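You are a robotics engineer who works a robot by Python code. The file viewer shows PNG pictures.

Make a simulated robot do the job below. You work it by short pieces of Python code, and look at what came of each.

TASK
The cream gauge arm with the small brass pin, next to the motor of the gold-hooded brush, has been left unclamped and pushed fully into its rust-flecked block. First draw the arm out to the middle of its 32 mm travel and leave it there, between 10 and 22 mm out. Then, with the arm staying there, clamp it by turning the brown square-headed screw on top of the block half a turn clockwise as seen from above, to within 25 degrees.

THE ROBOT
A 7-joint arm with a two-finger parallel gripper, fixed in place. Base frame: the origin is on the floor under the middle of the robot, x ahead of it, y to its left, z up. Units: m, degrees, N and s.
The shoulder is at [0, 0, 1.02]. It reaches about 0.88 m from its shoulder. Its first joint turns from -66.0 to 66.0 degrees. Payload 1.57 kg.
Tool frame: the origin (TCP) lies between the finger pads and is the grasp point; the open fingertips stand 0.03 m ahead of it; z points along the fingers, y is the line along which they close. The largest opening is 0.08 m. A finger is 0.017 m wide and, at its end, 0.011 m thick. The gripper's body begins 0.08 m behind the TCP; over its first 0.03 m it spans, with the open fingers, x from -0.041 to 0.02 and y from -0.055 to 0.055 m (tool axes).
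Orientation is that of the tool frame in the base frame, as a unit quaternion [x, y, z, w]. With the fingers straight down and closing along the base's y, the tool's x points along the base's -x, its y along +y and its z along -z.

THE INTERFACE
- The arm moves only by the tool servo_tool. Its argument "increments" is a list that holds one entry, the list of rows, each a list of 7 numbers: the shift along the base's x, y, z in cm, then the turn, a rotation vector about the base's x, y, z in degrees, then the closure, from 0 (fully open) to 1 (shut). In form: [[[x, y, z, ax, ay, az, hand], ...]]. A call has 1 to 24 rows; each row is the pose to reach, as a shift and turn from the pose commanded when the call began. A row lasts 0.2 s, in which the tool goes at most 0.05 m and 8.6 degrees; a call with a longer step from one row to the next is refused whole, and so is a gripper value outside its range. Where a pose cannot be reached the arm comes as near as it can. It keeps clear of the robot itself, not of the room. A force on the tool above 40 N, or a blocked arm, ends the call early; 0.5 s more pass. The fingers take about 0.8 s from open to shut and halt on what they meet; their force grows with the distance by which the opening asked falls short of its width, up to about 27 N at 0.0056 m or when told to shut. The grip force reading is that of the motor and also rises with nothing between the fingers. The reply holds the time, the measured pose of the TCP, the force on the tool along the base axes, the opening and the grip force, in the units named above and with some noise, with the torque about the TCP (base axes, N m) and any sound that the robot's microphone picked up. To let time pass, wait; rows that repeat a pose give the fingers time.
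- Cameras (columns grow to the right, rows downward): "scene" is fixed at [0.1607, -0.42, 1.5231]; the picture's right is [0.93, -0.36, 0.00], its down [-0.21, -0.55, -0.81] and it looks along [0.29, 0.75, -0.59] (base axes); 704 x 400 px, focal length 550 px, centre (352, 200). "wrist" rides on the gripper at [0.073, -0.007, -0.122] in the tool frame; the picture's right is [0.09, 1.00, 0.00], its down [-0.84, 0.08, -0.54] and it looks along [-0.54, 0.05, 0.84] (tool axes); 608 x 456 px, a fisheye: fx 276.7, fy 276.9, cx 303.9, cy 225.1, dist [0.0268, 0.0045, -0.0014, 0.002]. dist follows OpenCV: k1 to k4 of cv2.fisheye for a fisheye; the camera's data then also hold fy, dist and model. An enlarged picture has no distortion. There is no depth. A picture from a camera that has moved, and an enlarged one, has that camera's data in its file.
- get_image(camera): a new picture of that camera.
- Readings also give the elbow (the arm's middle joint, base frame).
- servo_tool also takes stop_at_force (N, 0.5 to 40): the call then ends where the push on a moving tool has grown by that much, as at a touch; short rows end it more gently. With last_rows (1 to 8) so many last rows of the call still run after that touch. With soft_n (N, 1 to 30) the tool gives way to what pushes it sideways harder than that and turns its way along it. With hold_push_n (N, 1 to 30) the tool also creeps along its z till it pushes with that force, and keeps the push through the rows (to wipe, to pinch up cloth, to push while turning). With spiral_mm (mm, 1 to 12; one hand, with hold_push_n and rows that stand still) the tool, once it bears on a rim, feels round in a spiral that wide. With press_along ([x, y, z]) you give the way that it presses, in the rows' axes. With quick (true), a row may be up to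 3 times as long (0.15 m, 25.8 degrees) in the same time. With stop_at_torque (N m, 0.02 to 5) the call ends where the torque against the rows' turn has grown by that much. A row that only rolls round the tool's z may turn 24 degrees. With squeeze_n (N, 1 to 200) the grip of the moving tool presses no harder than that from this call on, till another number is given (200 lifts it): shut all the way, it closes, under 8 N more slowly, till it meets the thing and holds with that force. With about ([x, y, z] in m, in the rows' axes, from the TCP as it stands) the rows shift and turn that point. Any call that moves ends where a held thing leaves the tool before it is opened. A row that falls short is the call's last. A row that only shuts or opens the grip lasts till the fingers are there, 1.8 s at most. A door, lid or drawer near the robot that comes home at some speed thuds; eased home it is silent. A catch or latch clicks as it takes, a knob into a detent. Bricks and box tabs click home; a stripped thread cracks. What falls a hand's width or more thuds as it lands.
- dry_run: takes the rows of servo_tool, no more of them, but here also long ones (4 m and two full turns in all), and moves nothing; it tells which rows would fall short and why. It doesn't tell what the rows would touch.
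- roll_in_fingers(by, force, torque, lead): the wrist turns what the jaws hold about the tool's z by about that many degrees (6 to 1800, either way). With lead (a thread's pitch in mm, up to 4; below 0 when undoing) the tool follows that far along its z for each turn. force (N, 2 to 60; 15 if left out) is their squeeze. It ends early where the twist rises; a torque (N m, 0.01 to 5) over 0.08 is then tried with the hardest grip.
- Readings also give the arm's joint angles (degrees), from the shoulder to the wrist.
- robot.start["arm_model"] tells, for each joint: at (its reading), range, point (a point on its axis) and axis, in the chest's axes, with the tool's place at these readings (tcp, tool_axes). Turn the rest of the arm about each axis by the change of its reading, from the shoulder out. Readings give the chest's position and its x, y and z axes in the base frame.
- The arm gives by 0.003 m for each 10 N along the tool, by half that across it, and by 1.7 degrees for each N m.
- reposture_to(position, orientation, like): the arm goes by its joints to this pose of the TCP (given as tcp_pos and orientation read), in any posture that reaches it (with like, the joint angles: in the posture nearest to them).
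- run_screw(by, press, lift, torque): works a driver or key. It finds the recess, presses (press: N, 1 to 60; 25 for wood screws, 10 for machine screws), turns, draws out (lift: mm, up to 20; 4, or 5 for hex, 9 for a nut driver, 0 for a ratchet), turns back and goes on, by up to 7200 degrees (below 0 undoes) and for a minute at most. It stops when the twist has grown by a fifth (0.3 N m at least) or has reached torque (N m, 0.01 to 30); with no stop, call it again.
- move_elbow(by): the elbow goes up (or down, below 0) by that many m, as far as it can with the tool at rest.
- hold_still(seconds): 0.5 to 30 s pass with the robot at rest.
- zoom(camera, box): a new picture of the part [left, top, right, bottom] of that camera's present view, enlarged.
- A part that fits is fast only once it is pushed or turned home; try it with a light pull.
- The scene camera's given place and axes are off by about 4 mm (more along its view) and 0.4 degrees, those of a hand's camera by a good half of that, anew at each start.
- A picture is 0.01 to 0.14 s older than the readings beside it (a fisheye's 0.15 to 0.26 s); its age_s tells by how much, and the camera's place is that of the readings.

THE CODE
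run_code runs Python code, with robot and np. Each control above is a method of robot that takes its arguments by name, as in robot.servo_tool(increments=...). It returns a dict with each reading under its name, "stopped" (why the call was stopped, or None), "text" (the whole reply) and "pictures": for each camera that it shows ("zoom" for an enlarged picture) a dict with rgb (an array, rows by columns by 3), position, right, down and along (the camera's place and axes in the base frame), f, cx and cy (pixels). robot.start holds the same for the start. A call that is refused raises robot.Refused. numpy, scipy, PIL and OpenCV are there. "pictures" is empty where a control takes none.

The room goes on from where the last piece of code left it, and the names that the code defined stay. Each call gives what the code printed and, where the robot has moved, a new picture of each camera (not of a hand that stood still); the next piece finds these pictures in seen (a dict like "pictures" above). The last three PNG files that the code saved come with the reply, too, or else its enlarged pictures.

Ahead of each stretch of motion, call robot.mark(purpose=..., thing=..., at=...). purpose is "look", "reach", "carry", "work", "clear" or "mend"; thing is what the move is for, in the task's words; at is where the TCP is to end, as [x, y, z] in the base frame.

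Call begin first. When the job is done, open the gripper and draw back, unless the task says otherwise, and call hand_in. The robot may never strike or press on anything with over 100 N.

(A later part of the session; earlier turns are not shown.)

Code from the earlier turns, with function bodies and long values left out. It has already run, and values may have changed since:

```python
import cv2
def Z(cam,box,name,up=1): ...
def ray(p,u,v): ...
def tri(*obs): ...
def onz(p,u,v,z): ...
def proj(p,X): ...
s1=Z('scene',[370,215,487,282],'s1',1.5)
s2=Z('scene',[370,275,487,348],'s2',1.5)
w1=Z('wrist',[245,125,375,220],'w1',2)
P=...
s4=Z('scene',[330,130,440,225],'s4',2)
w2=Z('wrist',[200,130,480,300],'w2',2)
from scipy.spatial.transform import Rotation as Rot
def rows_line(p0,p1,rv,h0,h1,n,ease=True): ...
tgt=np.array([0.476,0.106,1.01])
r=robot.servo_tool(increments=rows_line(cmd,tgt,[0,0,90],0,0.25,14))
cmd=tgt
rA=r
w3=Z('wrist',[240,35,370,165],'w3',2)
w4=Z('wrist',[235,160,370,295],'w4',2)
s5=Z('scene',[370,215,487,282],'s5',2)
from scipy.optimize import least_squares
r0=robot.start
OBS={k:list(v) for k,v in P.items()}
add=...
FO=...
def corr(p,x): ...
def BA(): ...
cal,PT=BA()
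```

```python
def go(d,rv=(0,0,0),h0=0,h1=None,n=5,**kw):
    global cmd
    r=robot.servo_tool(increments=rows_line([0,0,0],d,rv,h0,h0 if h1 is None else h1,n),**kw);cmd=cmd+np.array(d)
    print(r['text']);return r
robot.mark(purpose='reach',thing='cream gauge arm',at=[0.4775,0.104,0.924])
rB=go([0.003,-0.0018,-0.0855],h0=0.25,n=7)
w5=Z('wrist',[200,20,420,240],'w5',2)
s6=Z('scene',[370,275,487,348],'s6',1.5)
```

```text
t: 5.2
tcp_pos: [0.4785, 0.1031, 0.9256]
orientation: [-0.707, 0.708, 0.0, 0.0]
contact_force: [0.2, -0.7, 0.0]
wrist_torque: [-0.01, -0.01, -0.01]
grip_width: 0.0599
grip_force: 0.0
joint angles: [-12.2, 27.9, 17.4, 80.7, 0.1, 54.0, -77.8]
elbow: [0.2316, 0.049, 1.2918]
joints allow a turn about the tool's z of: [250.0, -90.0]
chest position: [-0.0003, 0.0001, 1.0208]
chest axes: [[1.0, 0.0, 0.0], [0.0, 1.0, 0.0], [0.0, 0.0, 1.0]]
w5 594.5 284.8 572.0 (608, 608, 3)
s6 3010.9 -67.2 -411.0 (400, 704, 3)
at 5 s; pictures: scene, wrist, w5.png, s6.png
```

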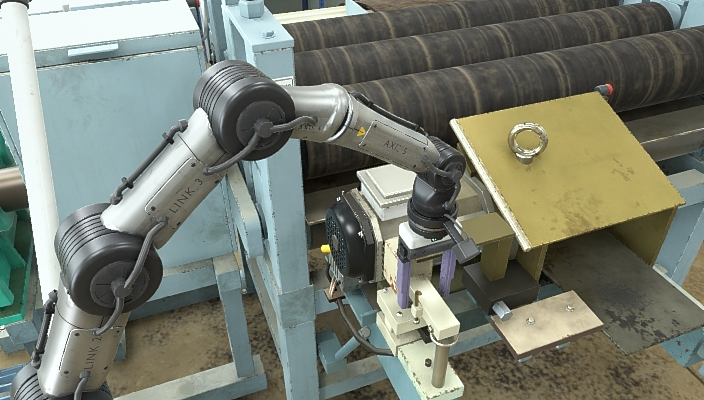

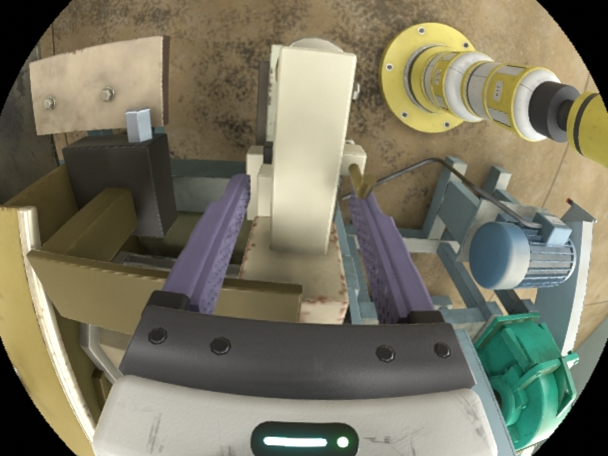

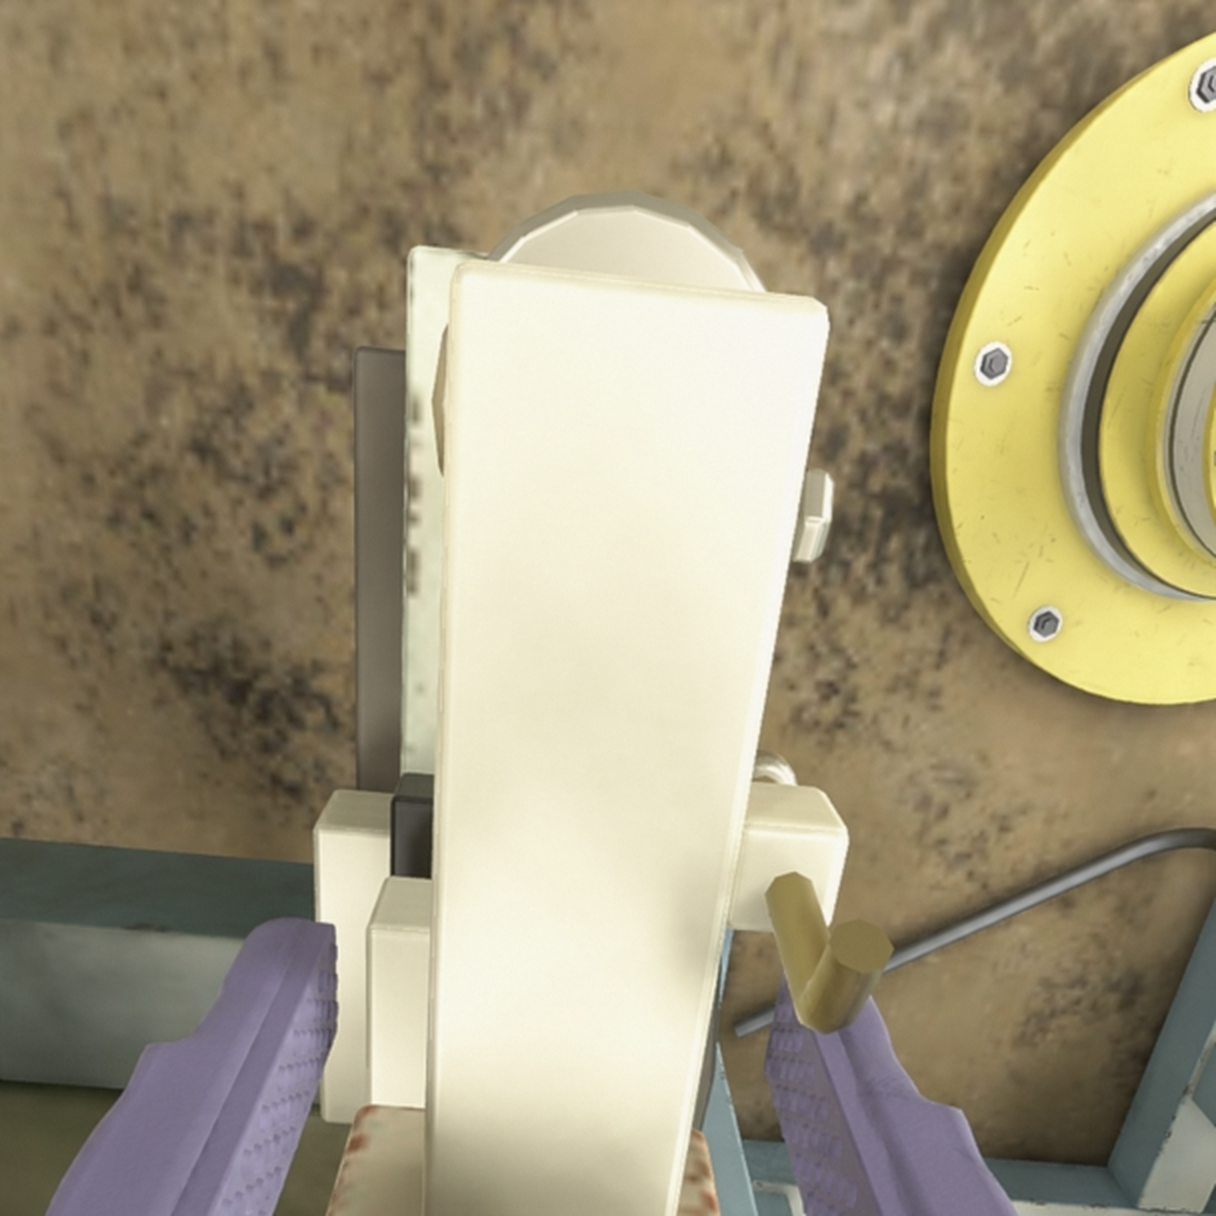

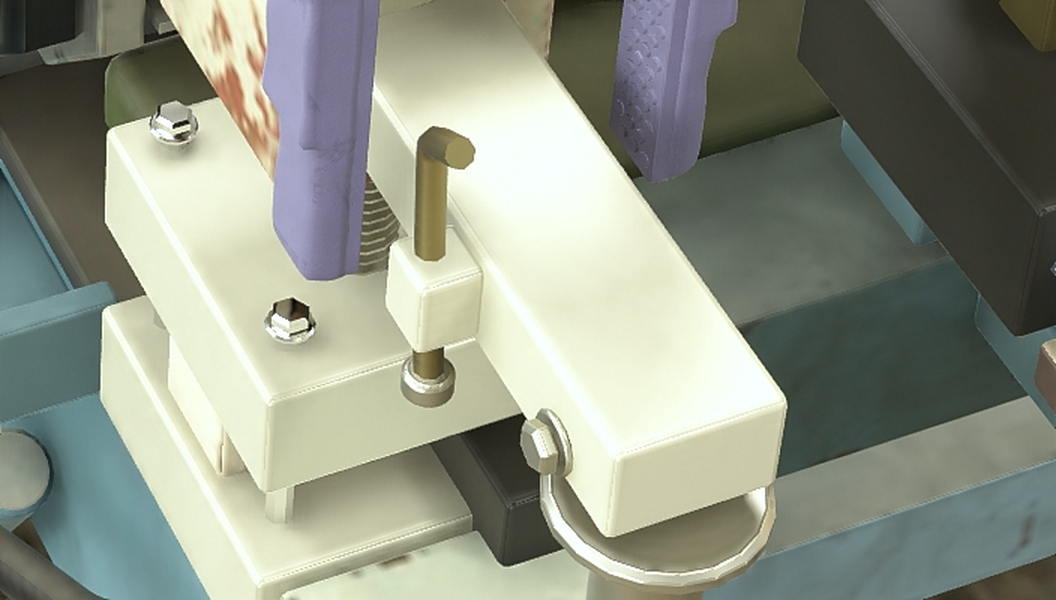

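```python
q=corr(w5,cal);print(onz(q,455,262,.9153),onz(q,829,301,.9153))
robot.mark(purpose='reach',thing='cream gauge arm',at=[0.4775,0.104,0.924])
r=robot.servo_tool(increments=[[[-0.1,0,0,0,0,0,0.42],[-0.1,0,0,0,0,0,0.54],[-0.1,0,0,0,0,0,1.0]]]);cmd=cmd+[-.001,0,0]
print(r['text']);rC=r
```

```text
[0.4929 0.0214 0.9153] [0.4591 0.0213 0.9153]
t: 6.0
tcp_pos: [0.4772, 0.1034, 0.9246]
orientation: [-0.707, 0.708, 0.0, 0.0]
contact_force: [-0.8, 0.1, 0.1]
mean force: [-0.1, 0.0, 0.44]
wrist_torque: [-0.03, -0.02, -0.01]
grip_width: 0.0348
grip_force: 26.4
joint angles: [-12.2, 27.7, 17.4, 80.9, 0.1, 53.9, -77.7]
elbow: [0.2343, 0.0484, 1.2917]
joints allow a turn about the tool's z of: [250.0, -90.0]
chest position: [-0.0003, 0.0001, 1.0208]
chest axes: [[1.0, 0.0, 0.0], [0.0, 1.0, 0.0], [0.0, 0.0, 1.0]]
at 6 s; pictures: scene, wrist
```

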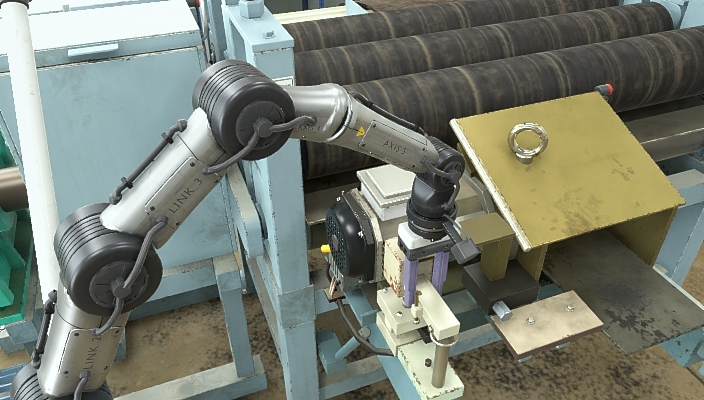

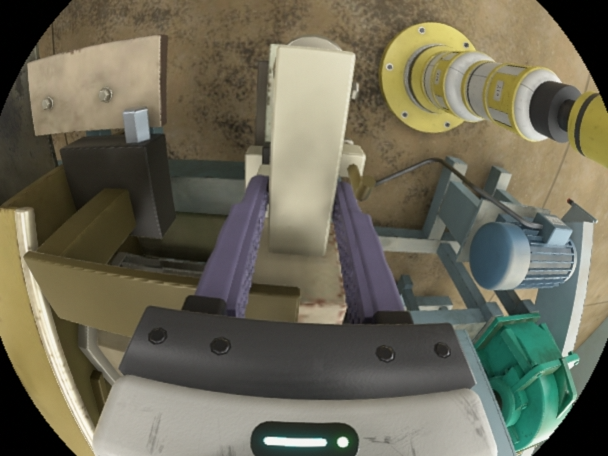

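```python
robot.mark(purpose='work',thing='cream gauge arm',at=[0.4772,0.087,0.9246])
rD=go([0,-0.0165,0],h0=1,n=6,stop_at_force=25)
s7=Z('scene',[370,275,487,348],'s7',1.5)
```

```text
t: 7.5
tcp_pos: [0.4768, 0.0885, 0.9239]
orientation: [-0.707, 0.708, 0.0, 0.0]
contact_force: [-1.7, 3.4, 1.3]
wrist_torque: [-0.01, -0.02, 0.02]
grip_width: 0.0351
grip_force: 27.1
joint angles: [-10.6, 27.2, 17.7, 81.5, 0.1, 53.6, -79.4]
elbow: [0.2311, 0.0432, 1.2943]
joints allow a turn about the tool's z of: [250.0, -90.0]
chest position: [-0.0004, 0.0002, 1.0208]
chest axes: [[1.0, 0.0, 0.0001], [0.0, 1.0, -0.0001], [-0.0001, 0.0001, 1.0]]
s7 3010.9 -67.2 -411.0 (400, 704, 3)
at 8 s; pictures: scene, wrist, s7.png
```

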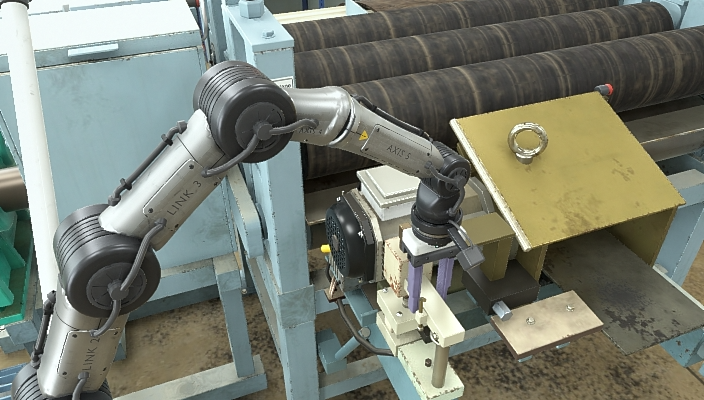

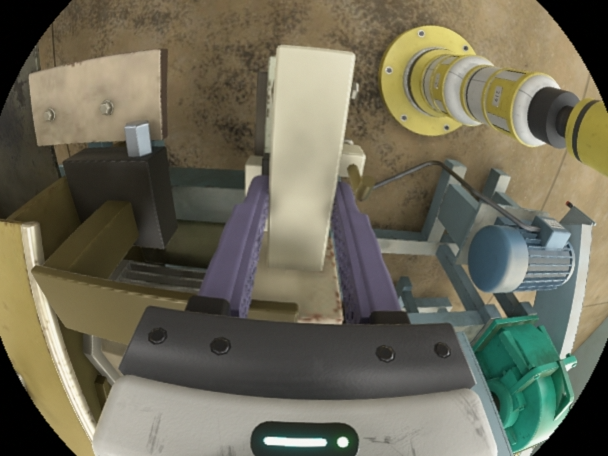

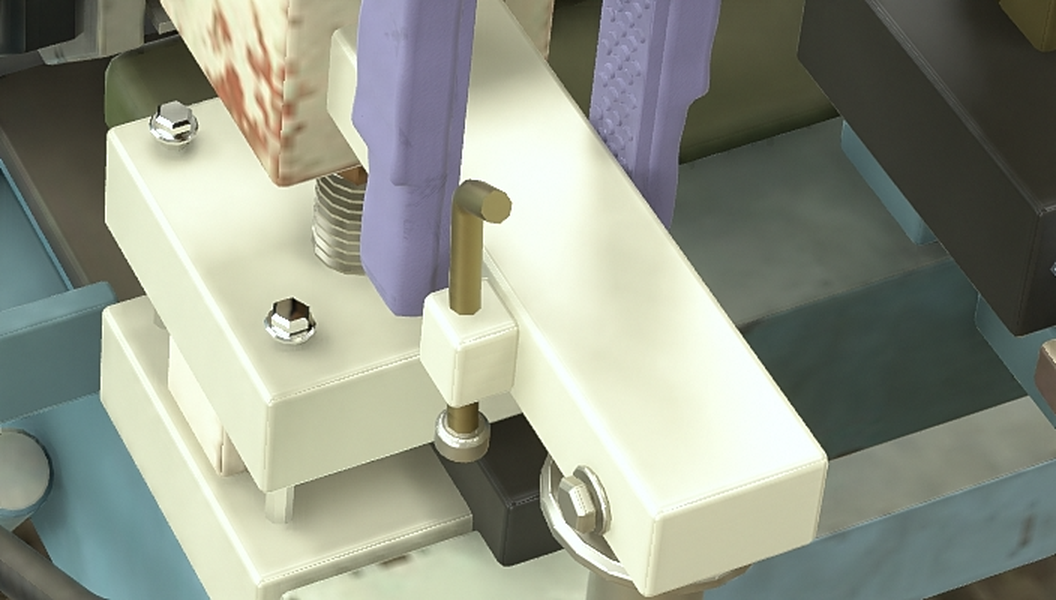

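```python
q=corr(s7,cal)
for a,b,z in (((617,453),(656,515),.9153),((785,400),(827,461),.9153),((461,152),(497,206),.9459)):
    print(((onz(q,*b,z)-onz(q,*a,z))*1000).round(1))
OBS['arm end top -x'].append((w5,829,303));OBS['arm end top +x'].append((w5,454,262));OBS['pin tip'].append((w5,861,946));OBS['pinblock top -x-y'].append((w5,846,832))
FO+= [(rB,1,-1,s6,648,181),(rB,-1,-1,s6,610,128),(rB,1,1,s6,358,271)]
cal,PT=BA()
print('head',np.mean([PT['head '+k] for k in('-x-y','-x+y','+x+y','+x-y')],0))
```

```text
[ -0.2 -14.5   0. ]
[ -0.2 -14.7   0. ]
[  0. -14.   0.]
rms 0.973737237675511 [-3.2 -2.7 -2.6 -2.7 -1.5  3.5  2.9  1.3 -0.3  4.3 -3.4  3.3 -0.3  1.
  0.1]
head -x-y [0.4628 0.1532 0.9992]
head -x+y [0.4626 0.1685 0.999 ]
head +x+y [0.4789 0.1692 0.9982]
head +x-y [0.4789 0.1537 0.9985]
head bottom -x-y [0.463  0.1524 0.975 ]
block top -x-y [0.451  0.1349 0.9532]
block top -x+y [0.4501 0.191  0.9537]
plate -x-y top [0.4756 0.1271 0.9567]
arm end top -x [0.4601 0.0221 0.9169]
arm end top +x [0.4937 0.022  0.9168]
arm end bot -x [0.4607 0.022  0.8946]
arm root top -x [0.4605 0.1338 0.9158]
block bot -x-y [0.451  0.1347 0.8767]
pin tip [0.4527 0.0705 0.947 ]
bolt [0.4552 0.0397 0.902 ]
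bolt1 [0.4565 0.1372 0.836 ]
bolt2 [0.4565 0.1947 0.8385]
pinblock top -x-y [0.4473 0.0704 0.9137]
arm root top +x [0.4943 0.1338 0.9165]
pinblock top +y [0.4595 0.0834 0.9133]
head [0.47082551 0.16115643 0.99870291]
at 8 s; pictures: none, as the robot has not moved
```

```python
robot.mark(purpose='clear',thing='cream gauge arm',at=[0.477,0.088,0.9245])
r=robot.servo_tool(increments=[[[0,0,0,0,0,0,0.4]]]);print(r['grip_width'],r['contact_force'],r['tcp_pos'],r['stopped'])
assert r['grip_width']>0.044
robot.mark(purpose='reach',thing='brown square-headed screw',at=[0.4706,0.1612,1.007])
tgt=np.array([0.4713,0.1615,1.007]);d=(tgt-cmd)*100
path=[(0,0,0.8),(0,0,2.4),(0,0.1,4.3),(-0.05,0.5,6.1),(-0.2,1.5,7.5),(-0.4,3.1,8.2),(-0.6,4.9,d[2]),(d[0],6.3,d[2]),(d[0],7.1,d[2]),tuple(d)]
rE=robot.servo_tool(increments=[[[*map(float,p),0,0,0,0.4] for p in path]]);cmd=tgt
print(rE['text'])
w6=Z('wrist',[235,150,370,285],'w6',2)
s8=Z('scene',[370,215,487,282],'s8',1.5)
```

```text
0.0477 [0.2, -0.2, 0.5] [0.4768, 0.0884, 0.9239] None
t: 10.8
tcp_pos: [0.472, 0.161, 1.0066]
orientation: [-0.707, 0.708, 0.0, 0.0]
contact_force: [-0.1, -0.2, 0.5]
wrist_torque: [0.01, 0.0, 0.02]
grip_width: 0.0477
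grip_force: 0.2
joint angles: [-18.8, 26.6, 11.5, 74.4, 0.0, 67.4, -71.1]
elbow: [0.2089, 0.0719, 1.3127]
joints allow a turn about the tool's z of: [240.0, -100.0]
chest position: [-0.0003, 0.0001, 1.0208]
chest axes: [[1.0, 0.0, 0.0], [0.0, 1.0, 0.0], [0.0, 0.0, 1.0]]
w6 1194.8 310.3 339.1 (608, 608, 3)
s8 3280.6 -104.7 -89.6 (400, 704, 3)
at 11 s; pictures: scene, wrist, w6.png, s8.png
```

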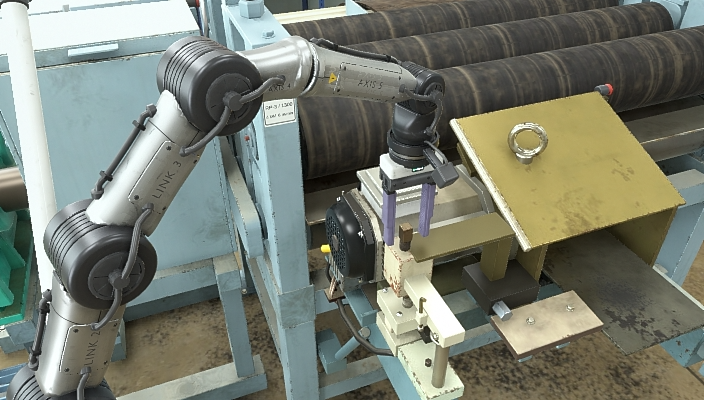

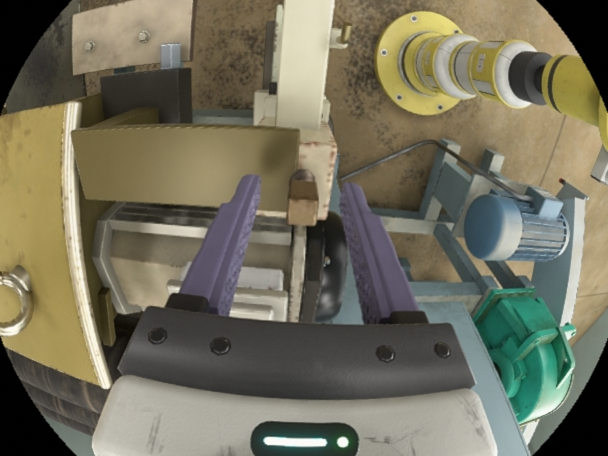

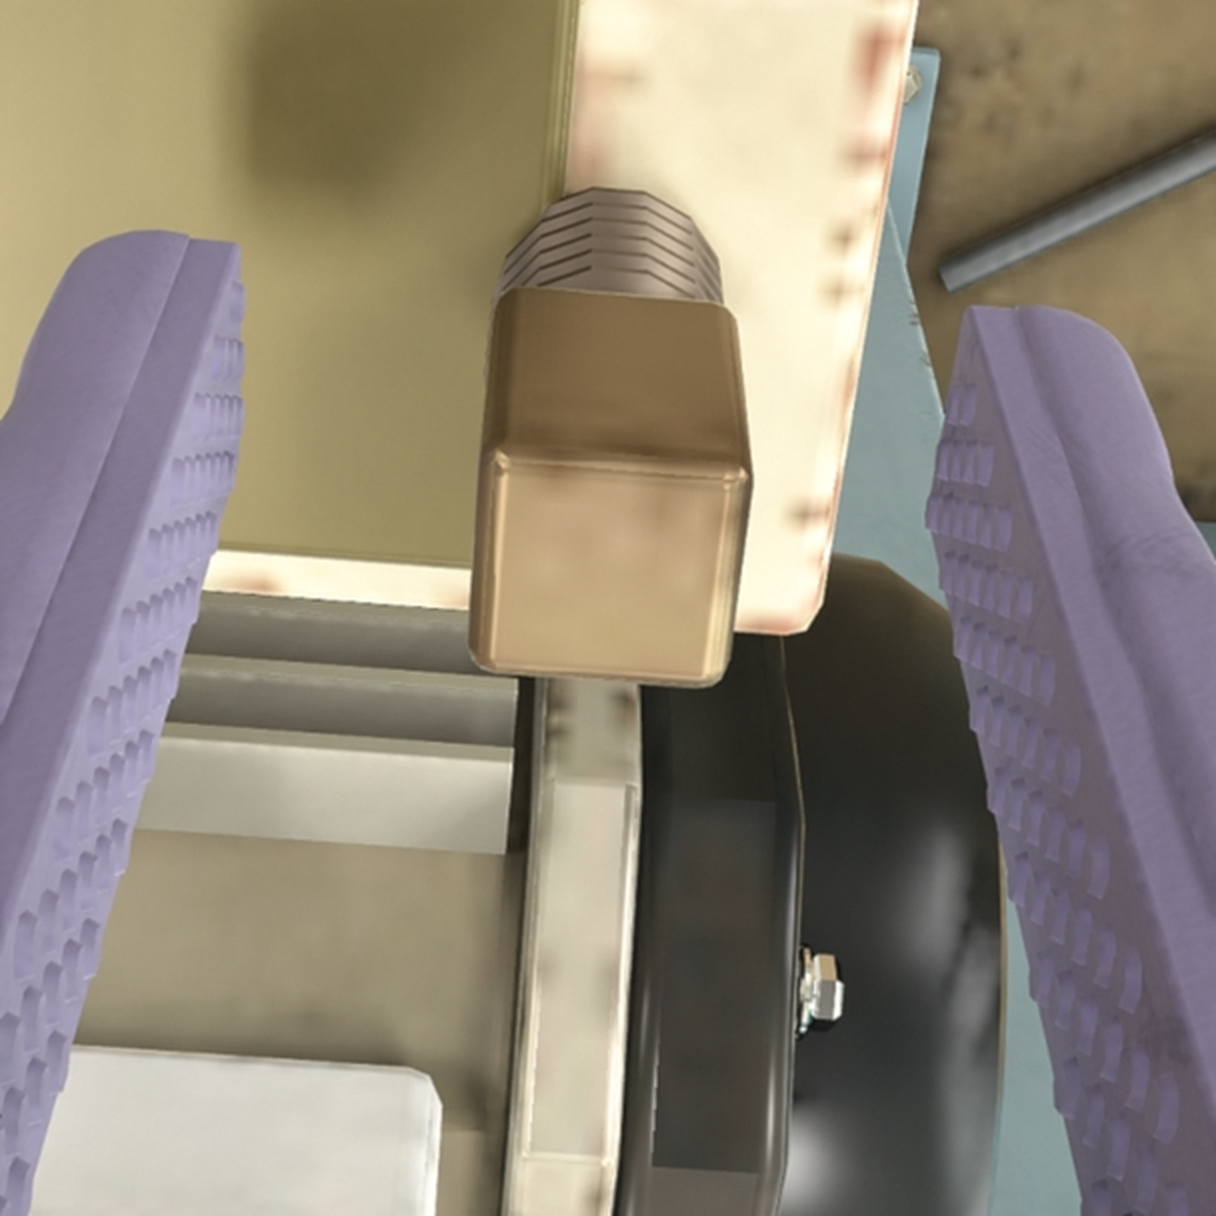

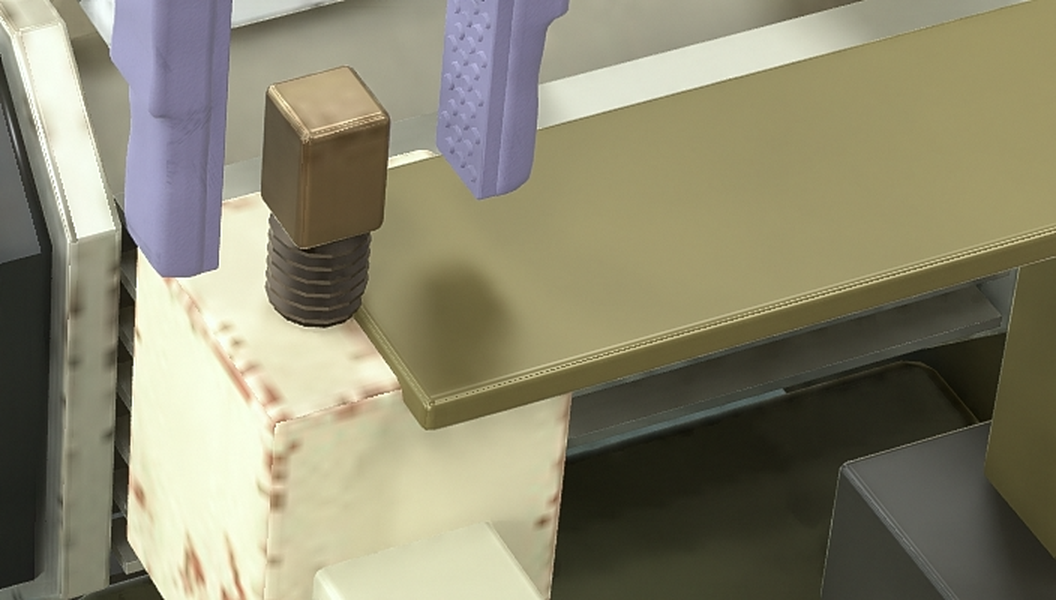

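```python
s9=Z('scene',[380,218,435,255],'s9',2)
qs,qw=corr(s8,cal),corr(w6,cal)
print('f +x -y',tri((qs,477,199),(qw,239,243)))
print('f +x +y',tri((qs,437,152),(qw,241,456)))
print('f -x -y',tri((qs,218,269),(qw,970,307)))
print('head top',tri((qs,328,101),(qw,611,572)))
print('head top',tri((qs,328,101),(qw,611,572),(corr(w4,cal),582,1060),(corr(w1,cal),957,934)))
print('head bottom front',tri((qs,342.5,238.5),(qw,617,297)))
for z in (.996,.998,1.0):
    print(z,onz(qs,328,101,z),onz(qw,611,572,z),onz(corr(w4,cal),582,1060,z),onz(corr(w1,cal),957,934,z))
print([onz(qw,u,v,.9987) for u,v in((497,457),(741,475),(718,681),(481,665))])
```

```text
s9 5940.5 -248.0 -194.6 (400, 704, 3)
f +x -y (array([0.4974, 0.154 , 0.9743]), [0.1, 0.1])
f +x +y (array([0.498 , 0.1715, 0.9717]), [0.5, 0.5])
f -x -y (array([0.4469, 0.1535, 0.9752]), [0.5, 0.5])
head top (array([0.4711, 0.1638, 0.9974]), [0.8, 0.8])
head top (array([0.4708, 0.162 , 0.9984]), [0.2, 1.7, 0.9, 0.7])
head bottom front (array([0.4716, 0.1559, 0.9725]), [0.8, 0.8])
0.996 [0.4722 0.1643 0.996 ] [0.4706 0.1654 0.996 ] [0.4707 0.1631 0.996 ] [0.4721 0.1619 0.996 ]
0.998 [0.4711 0.1621 0.998 ] [0.4707 0.1642 0.998 ] [0.4708 0.1612 0.998 ] [0.4711 0.1614 0.998 ]
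1.0 [0.4699 0.1599 1.    ] [0.4708 0.1631 1.    ] [0.4709 0.1593 1.    ] [0.47   0.1609 1.    ]
[array([0.4783, 0.1563, 0.9987]), array([0.4633, 0.1563, 0.9987]), array([0.4631, 0.1714, 0.9987]), array([0.4785, 0.1715, 0.9987])]
at 11 s; pictures: s9.png
```

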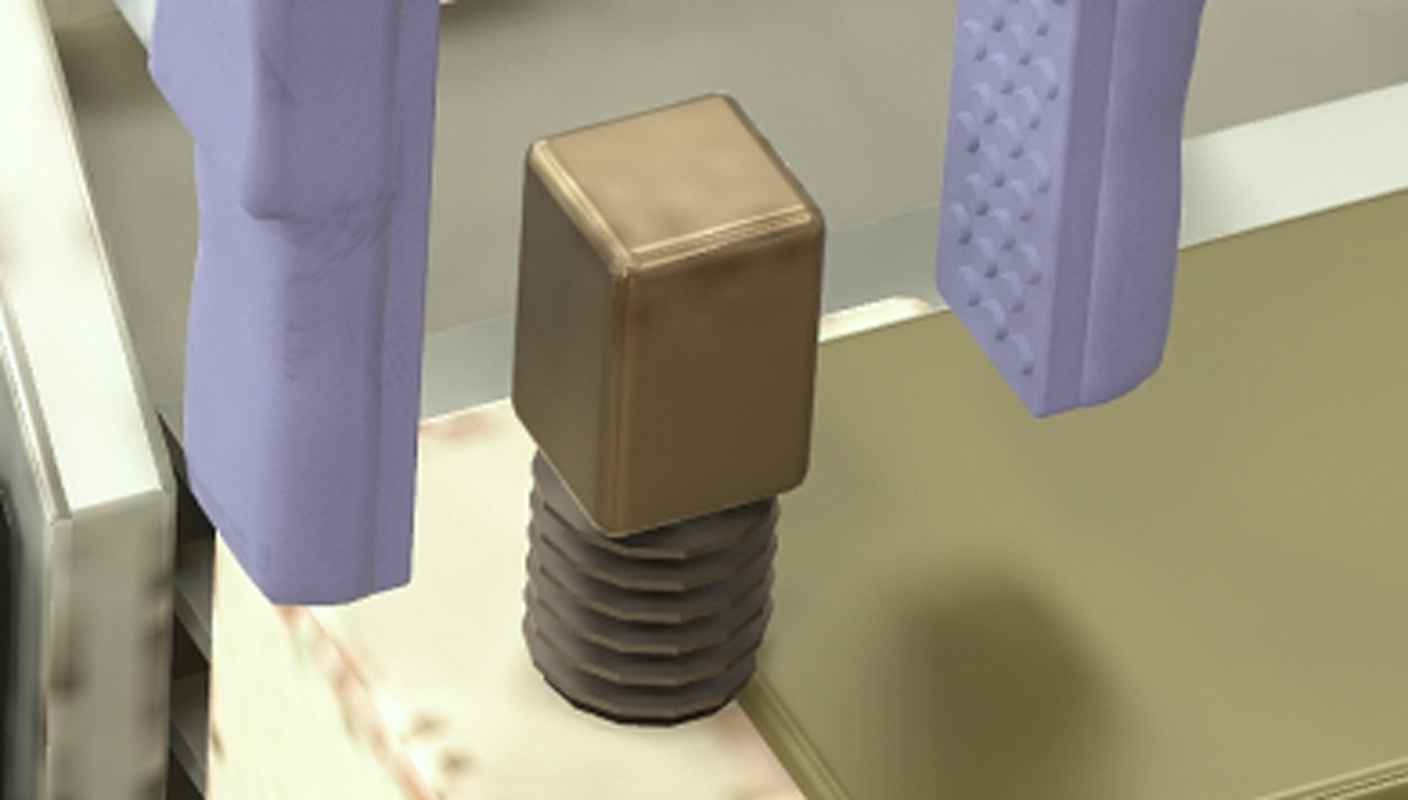

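```python
s10=Z('scene',[370,275,487,348],'s10',1.5)
robot.mark(purpose='reach',thing='brown square-headed screw',at=[0.4709,0.1624,1.006])
d=[-0.11,0.14,-0.05]
rF=robot.servo_tool(increments=[[d+[0,0,0,0.56],d+[0,0,0,0.72],d+[0,0,0,1.0]]]);cmd=cmd+np.array(d)/100
print(rF['text'])
w7=Z('wrist',[235,150,370,285],'w7',2)
s11=Z('scene',[380,218,435,255],'s11',1.5)
```

```text
s10 3010.9 -67.2 -411.0 (400, 704, 3)
t: 11.9
tcp_pos: [0.4709, 0.1638, 1.0072]
orientation: [-0.707, 0.708, -0.001, 0.0]
contact_force: [3.3, 0.2, 0.0]
mean force: [1.56, -0.03, -0.03]
wrist_torque: [0.04, -0.05, 0.01]
grip_width: 0.0169
grip_force: 26.6
joint angles: [-19.1, 26.5, 11.6, 74.6, 0.0, 67.2, -70.9]
elbow: [0.2082, 0.0724, 1.3141]
joints allow a turn about the tool's z of: [240.0, -100.0]
chest position: [-0.0002, 0.0001, 1.0208]
chest axes: [[1.0, 0.0, -0.0001], [0.0, 1.0, 0.0], [0.0001, 0.0, 1.0]]
w7 1194.8 310.3 339.1 (608, 608, 3)
s11 5940.5 -248.0 -194.6 (400, 704, 3)
at 12 s; pictures: scene, wrist, s10.png, w7.png, s11.png
```

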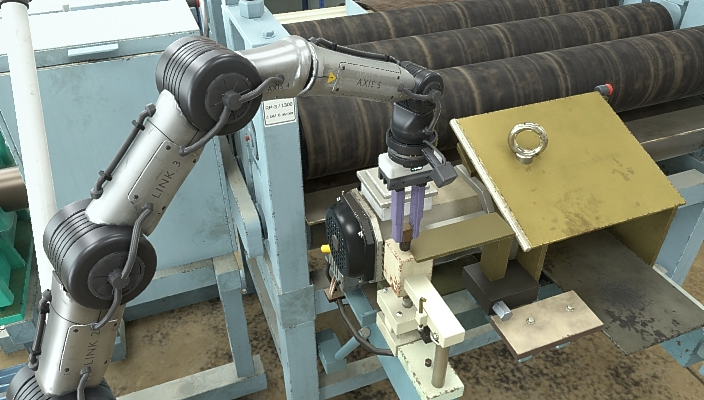

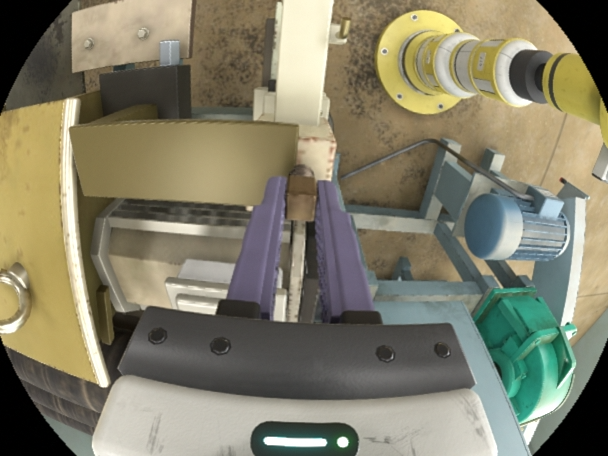

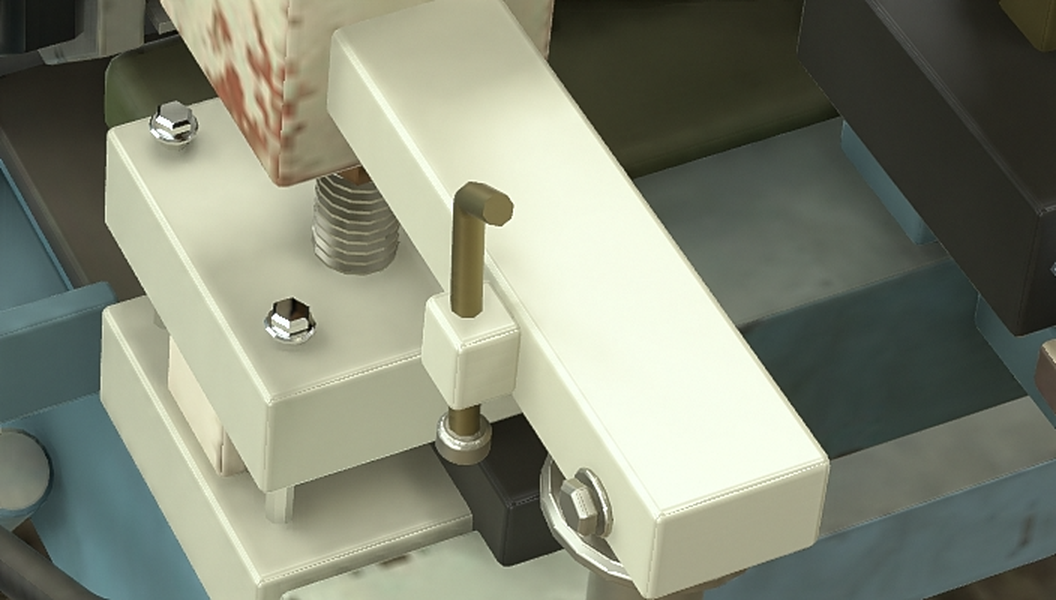

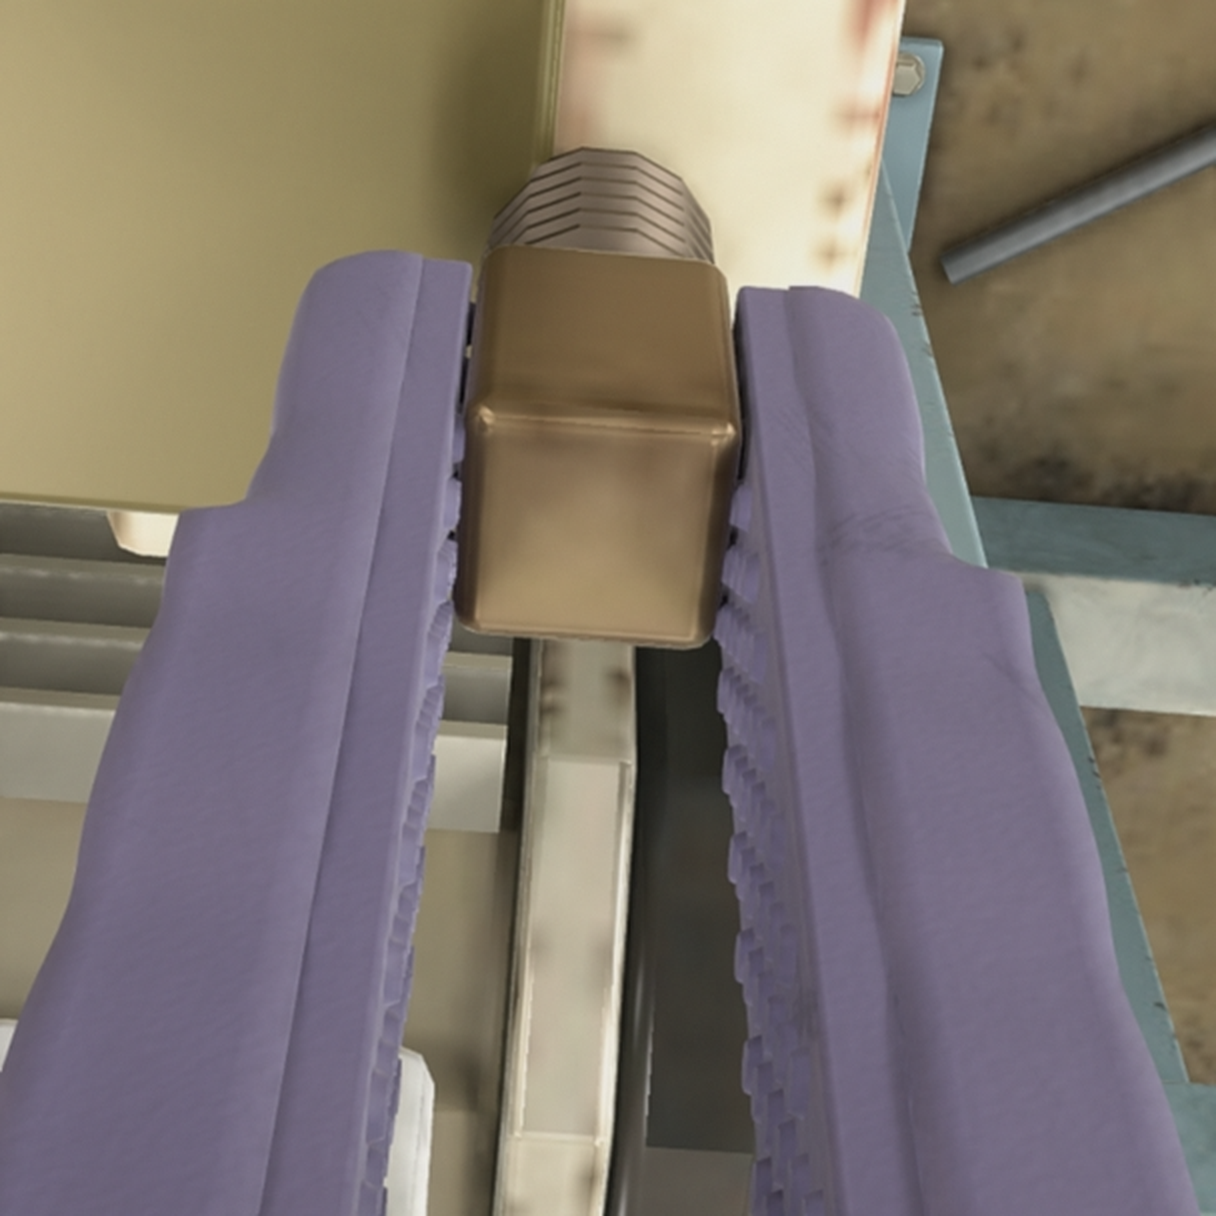

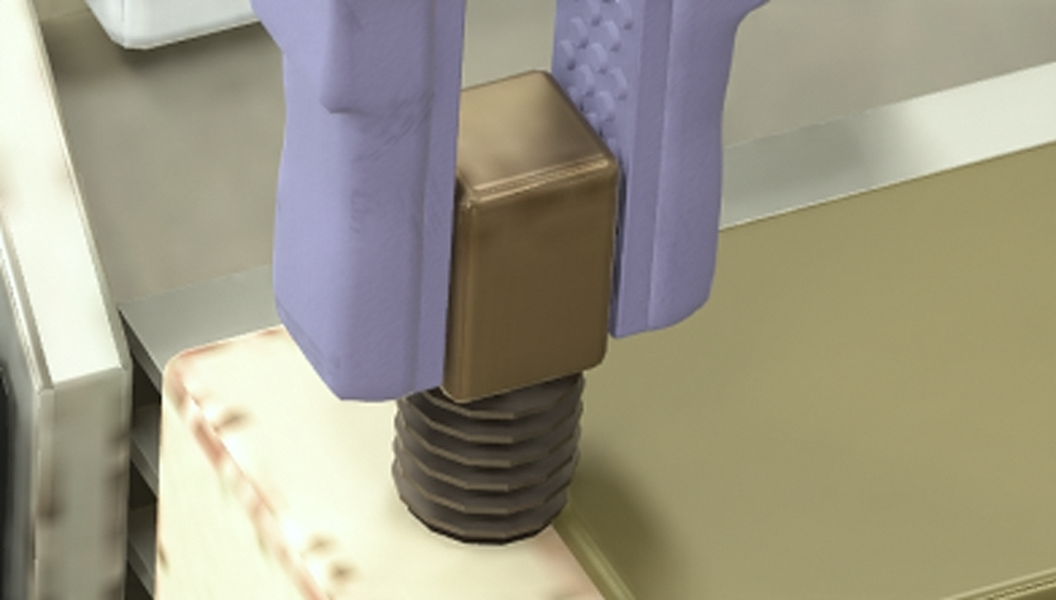

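```python
robot.mark(purpose='work',thing='brown square-headed screw',at=[0.4709,0.163,1.006])
def yaw(r):
    x=Rot.from_quat(r['orientation']).apply([1,0,0]);return np.degrees(np.arctan2(x[1],x[0]))%360
rows=[[0,0,0,0,0,-a,1] for a in (4,12,22,32,42,52,62,72,82,90)]
rG=robot.servo_tool(increments=[rows],stop_at_torque=0.8,stop_at_force=25)
print(rG['text'],yaw(rF)-yaw(rG))
w8=Z('wrist',[235,150,370,285],'w8',1.5)
s12=Z('scene',[380,218,435,255],'s12',1.5)
```

```text
t: 14.3
tcp_pos: [0.4724, 0.162, 1.0059]
orientation: [-0.001, 1.0, -0.001, 0.0]
contact_force: [5.8, -2.5, -0.7]
wrist_torque: [0.01, 0.12, 0.08]
grip_width: 0.0169
grip_force: 26.9
joint angles: [-19.0, 26.3, 12.2, 74.1, -0.1, 67.4, 18.9]
elbow: [0.2073, 0.0702, 1.3124]
joints allow a turn about the tool's z of: [150.0, -190.0]
chest position: [-0.0002, 0.0001, 1.0208]
chest axes: [[1.0, 0.0, -0.0001], [0.0, 1.0, 0.0], [0.0001, 0.0, 1.0]] 89.80436794128076
w8 1194.8 310.3 339.1 (608, 608, 3)
s12 5940.5 -248.0 -194.6 (400, 704, 3)
at 14 s; pictures: scene, wrist, w8.png, s12.png
```

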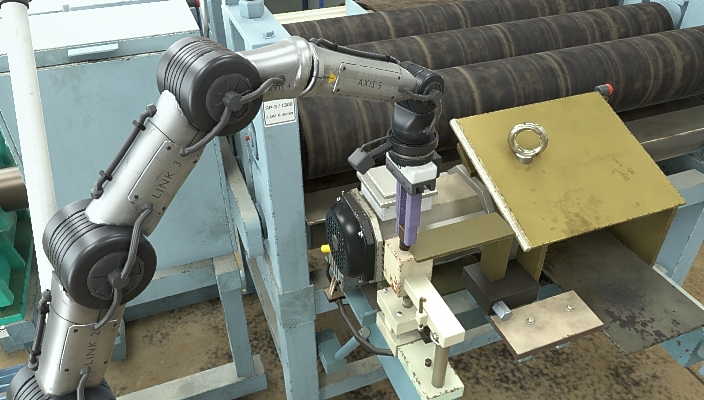

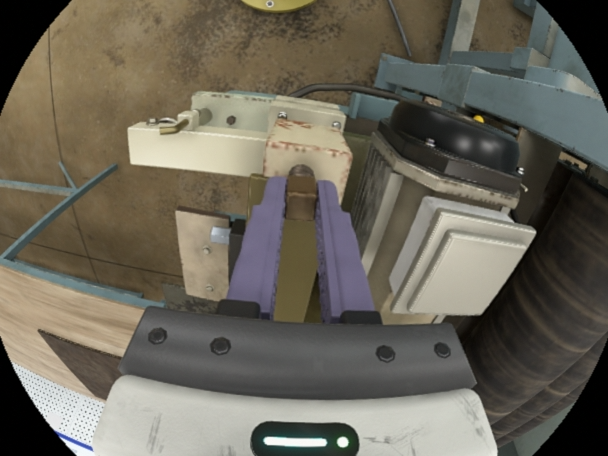

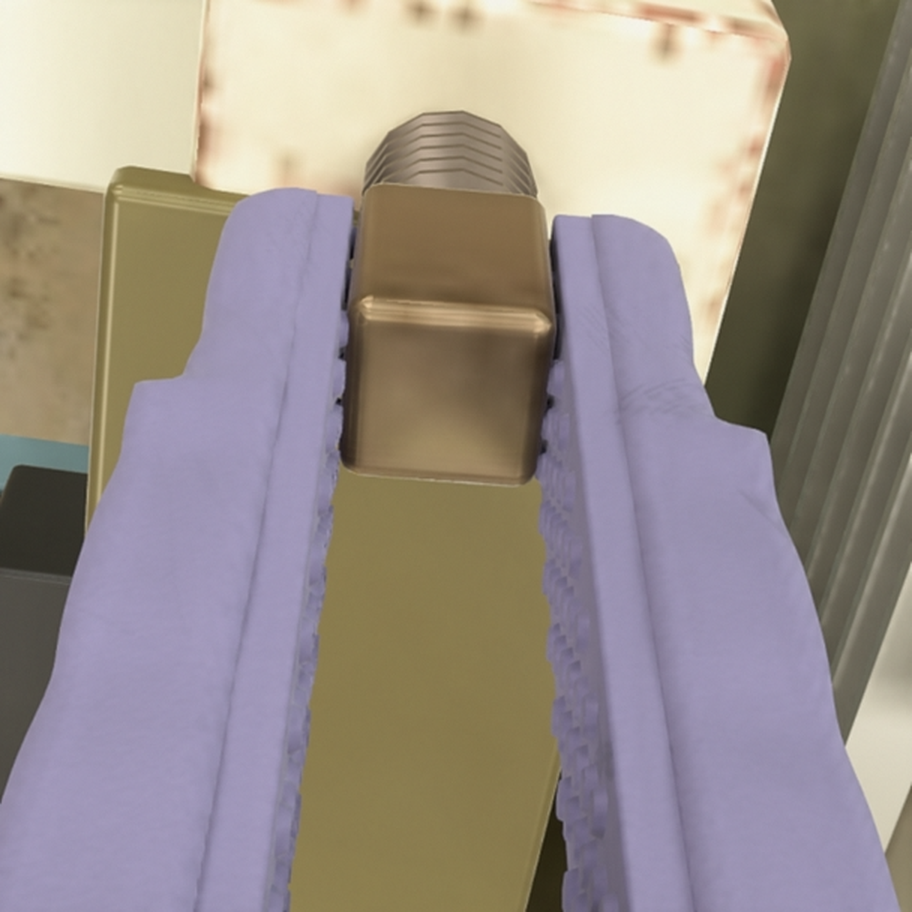

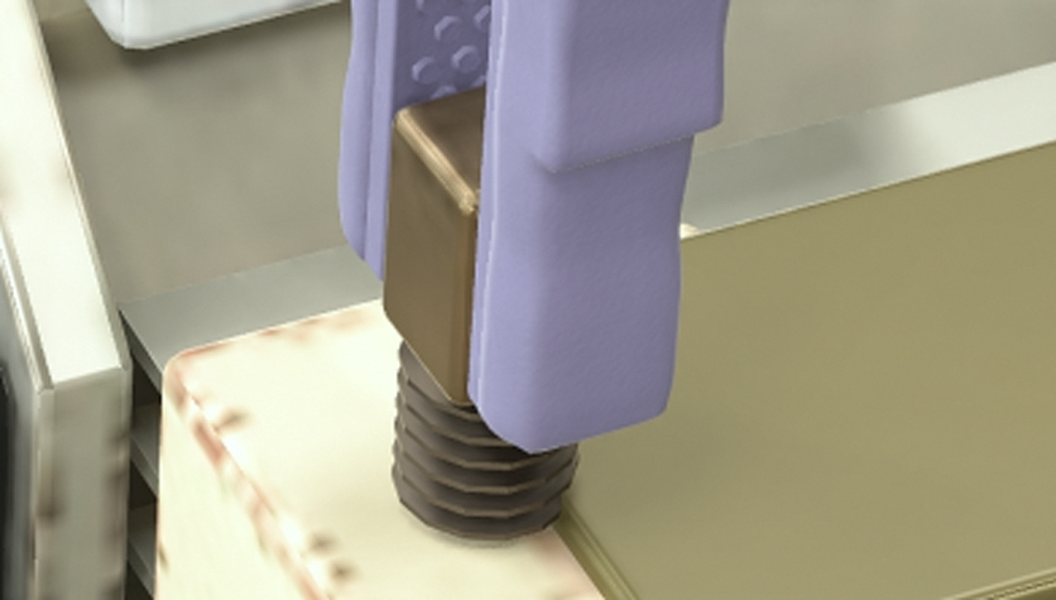

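```python
rows=[[0.02+0.08*np.cos(np.radians(a)),-0.07-0.12*np.sin(np.radians(a)),0,0,0,-a,1] for a in (6,16,26,36,46,56,66,76,85,90.3)]
rH=robot.servo_tool(increments=[[[float(v) for v in r] for r in rows]],stop_at_torque=0.8,stop_at_force=25)
print(rH['text'],yaw(rF)-yaw(rH))
w9=Z('wrist',[235,150,370,285],'w9',1.5)
s13=Z('scene',[380,218,435,255],'s13',1.5)
```

```text
t: 16.7
tcp_pos: [0.4711, 0.1611, 1.0067]
orientation: [0.708, 0.706, -0.001, -0.001]
contact_force: [2.4, 2.3, -0.5]
wrist_torque: [-0.02, 0.05, 0.2]
grip_width: 0.0169
grip_force: 27.0
joint angles: [-18.9, 26.0, 12.8, 73.8, 0.0, 67.5, 109.0]
elbow: [0.2073, 0.0702, 1.3124]
joints allow a turn about the tool's z of: [60.0, -280.0]
chest position: [-0.0003, 0.0002, 1.0208]
chest axes: [[1.0, 0.0, 0.0], [0.0, 1.0, -0.0001], [0.0, 0.0001, 1.0]] 180.08104032822266
w9 1194.8 310.3 339.1 (608, 608, 3)
s13 5940.5 -248.0 -194.6 (400, 704, 3)
at 17 s; pictures: scene, wrist, w9.png, s13.png
```

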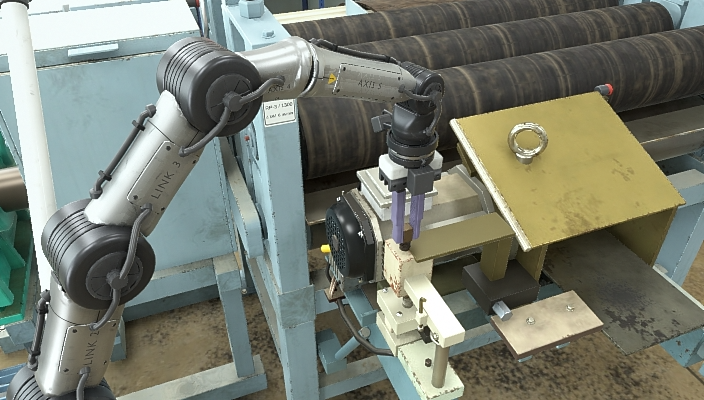

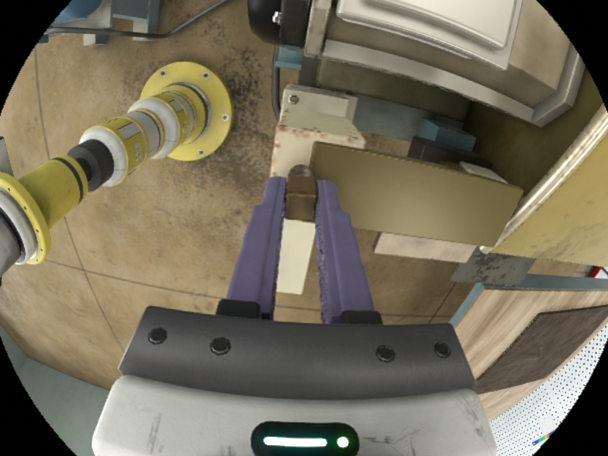

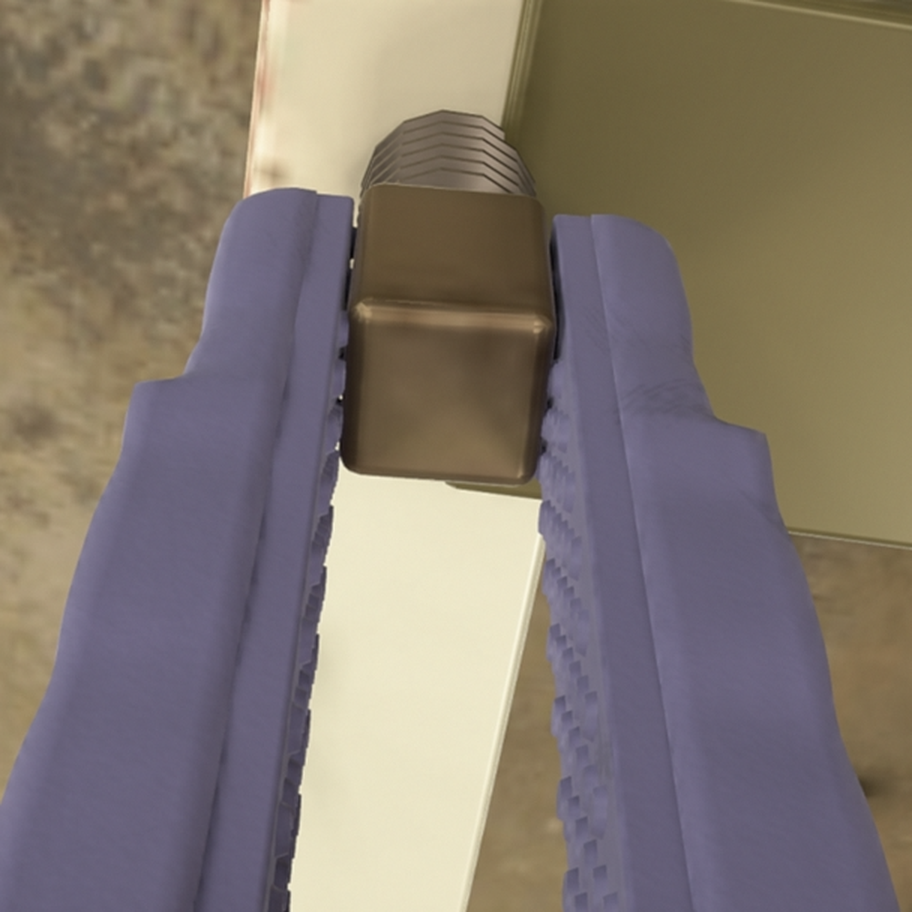

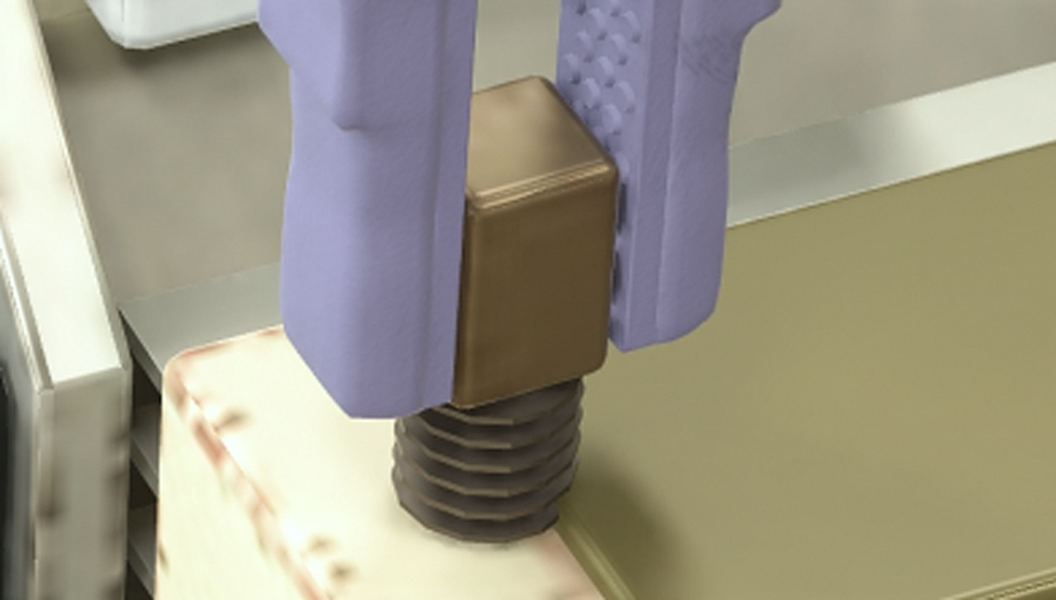

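```python
robot.mark(purpose='clear',thing='brown square-headed screw',at=[0.471,0.161,1.127])
rows=[[0,0,z,0,0,0,h] for z,h in ((0,0.55),(0.8,0.4),(2.6,0.25),(5,0.1),(7.6,0),(9.8,0),(11.3,0),(12,0))]
rI=robot.servo_tool(increments=[rows]);print(rI['text'])
s14=Z('scene',[380,218,435,255],'s14',2)
s15=Z('scene',[370,275,487,348],'s15',1.5)
g=lambda p:cv2.cvtColor(p['rgb'],cv2.COLOR_RGB2GRAY)
T=g(s2)[80:125,272:320];m=cv2.matchTemplate(g(s15),T,cv2.TM_CCOEFF_NORMED);_,sc,_,loc=cv2.minMaxLoc(m)
du,dv=(loc[0]-272)*1.5,(loc[1]-80)*1.5;q=corr(s15,cal)
print(sc,(onz(q,461+du,152+dv,.947)-onz(q,461,152,.947))*1000)
```

```text
t: 18.8
tcp_pos: [0.471, 0.1599, 1.1268]
orientation: [0.708, 0.706, -0.002, 0.0]
contact_force: [-0.7, 0.0, -0.2]
wrist_torque: [-0.04, -0.02, -0.03]
grip_width: 0.0802
grip_force: 0.0
joint angles: [-18.8, 28.0, 3.2, 60.3, 0.0, 88.7, 109.0]
elbow: [0.1951, 0.0645, 1.3259]
joints allow a turn about the tool's z of: [60.0, -280.0]
chest position: [-0.0003, 0.0001, 1.0208]
chest axes: [[1.0, 0.0, 0.0], [0.0, 1.0, 0.0], [0.0, 0.0, 1.0]]
s14 5940.5 -248.0 -194.6 (400, 704, 3)
s15 3010.9 -67.2 -411.0 (400, 704, 3)
0.9678918719291687 [  0.  -14.3   0. ]
at 19 s; pictures: scene, wrist, s14.png, s15.png
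```

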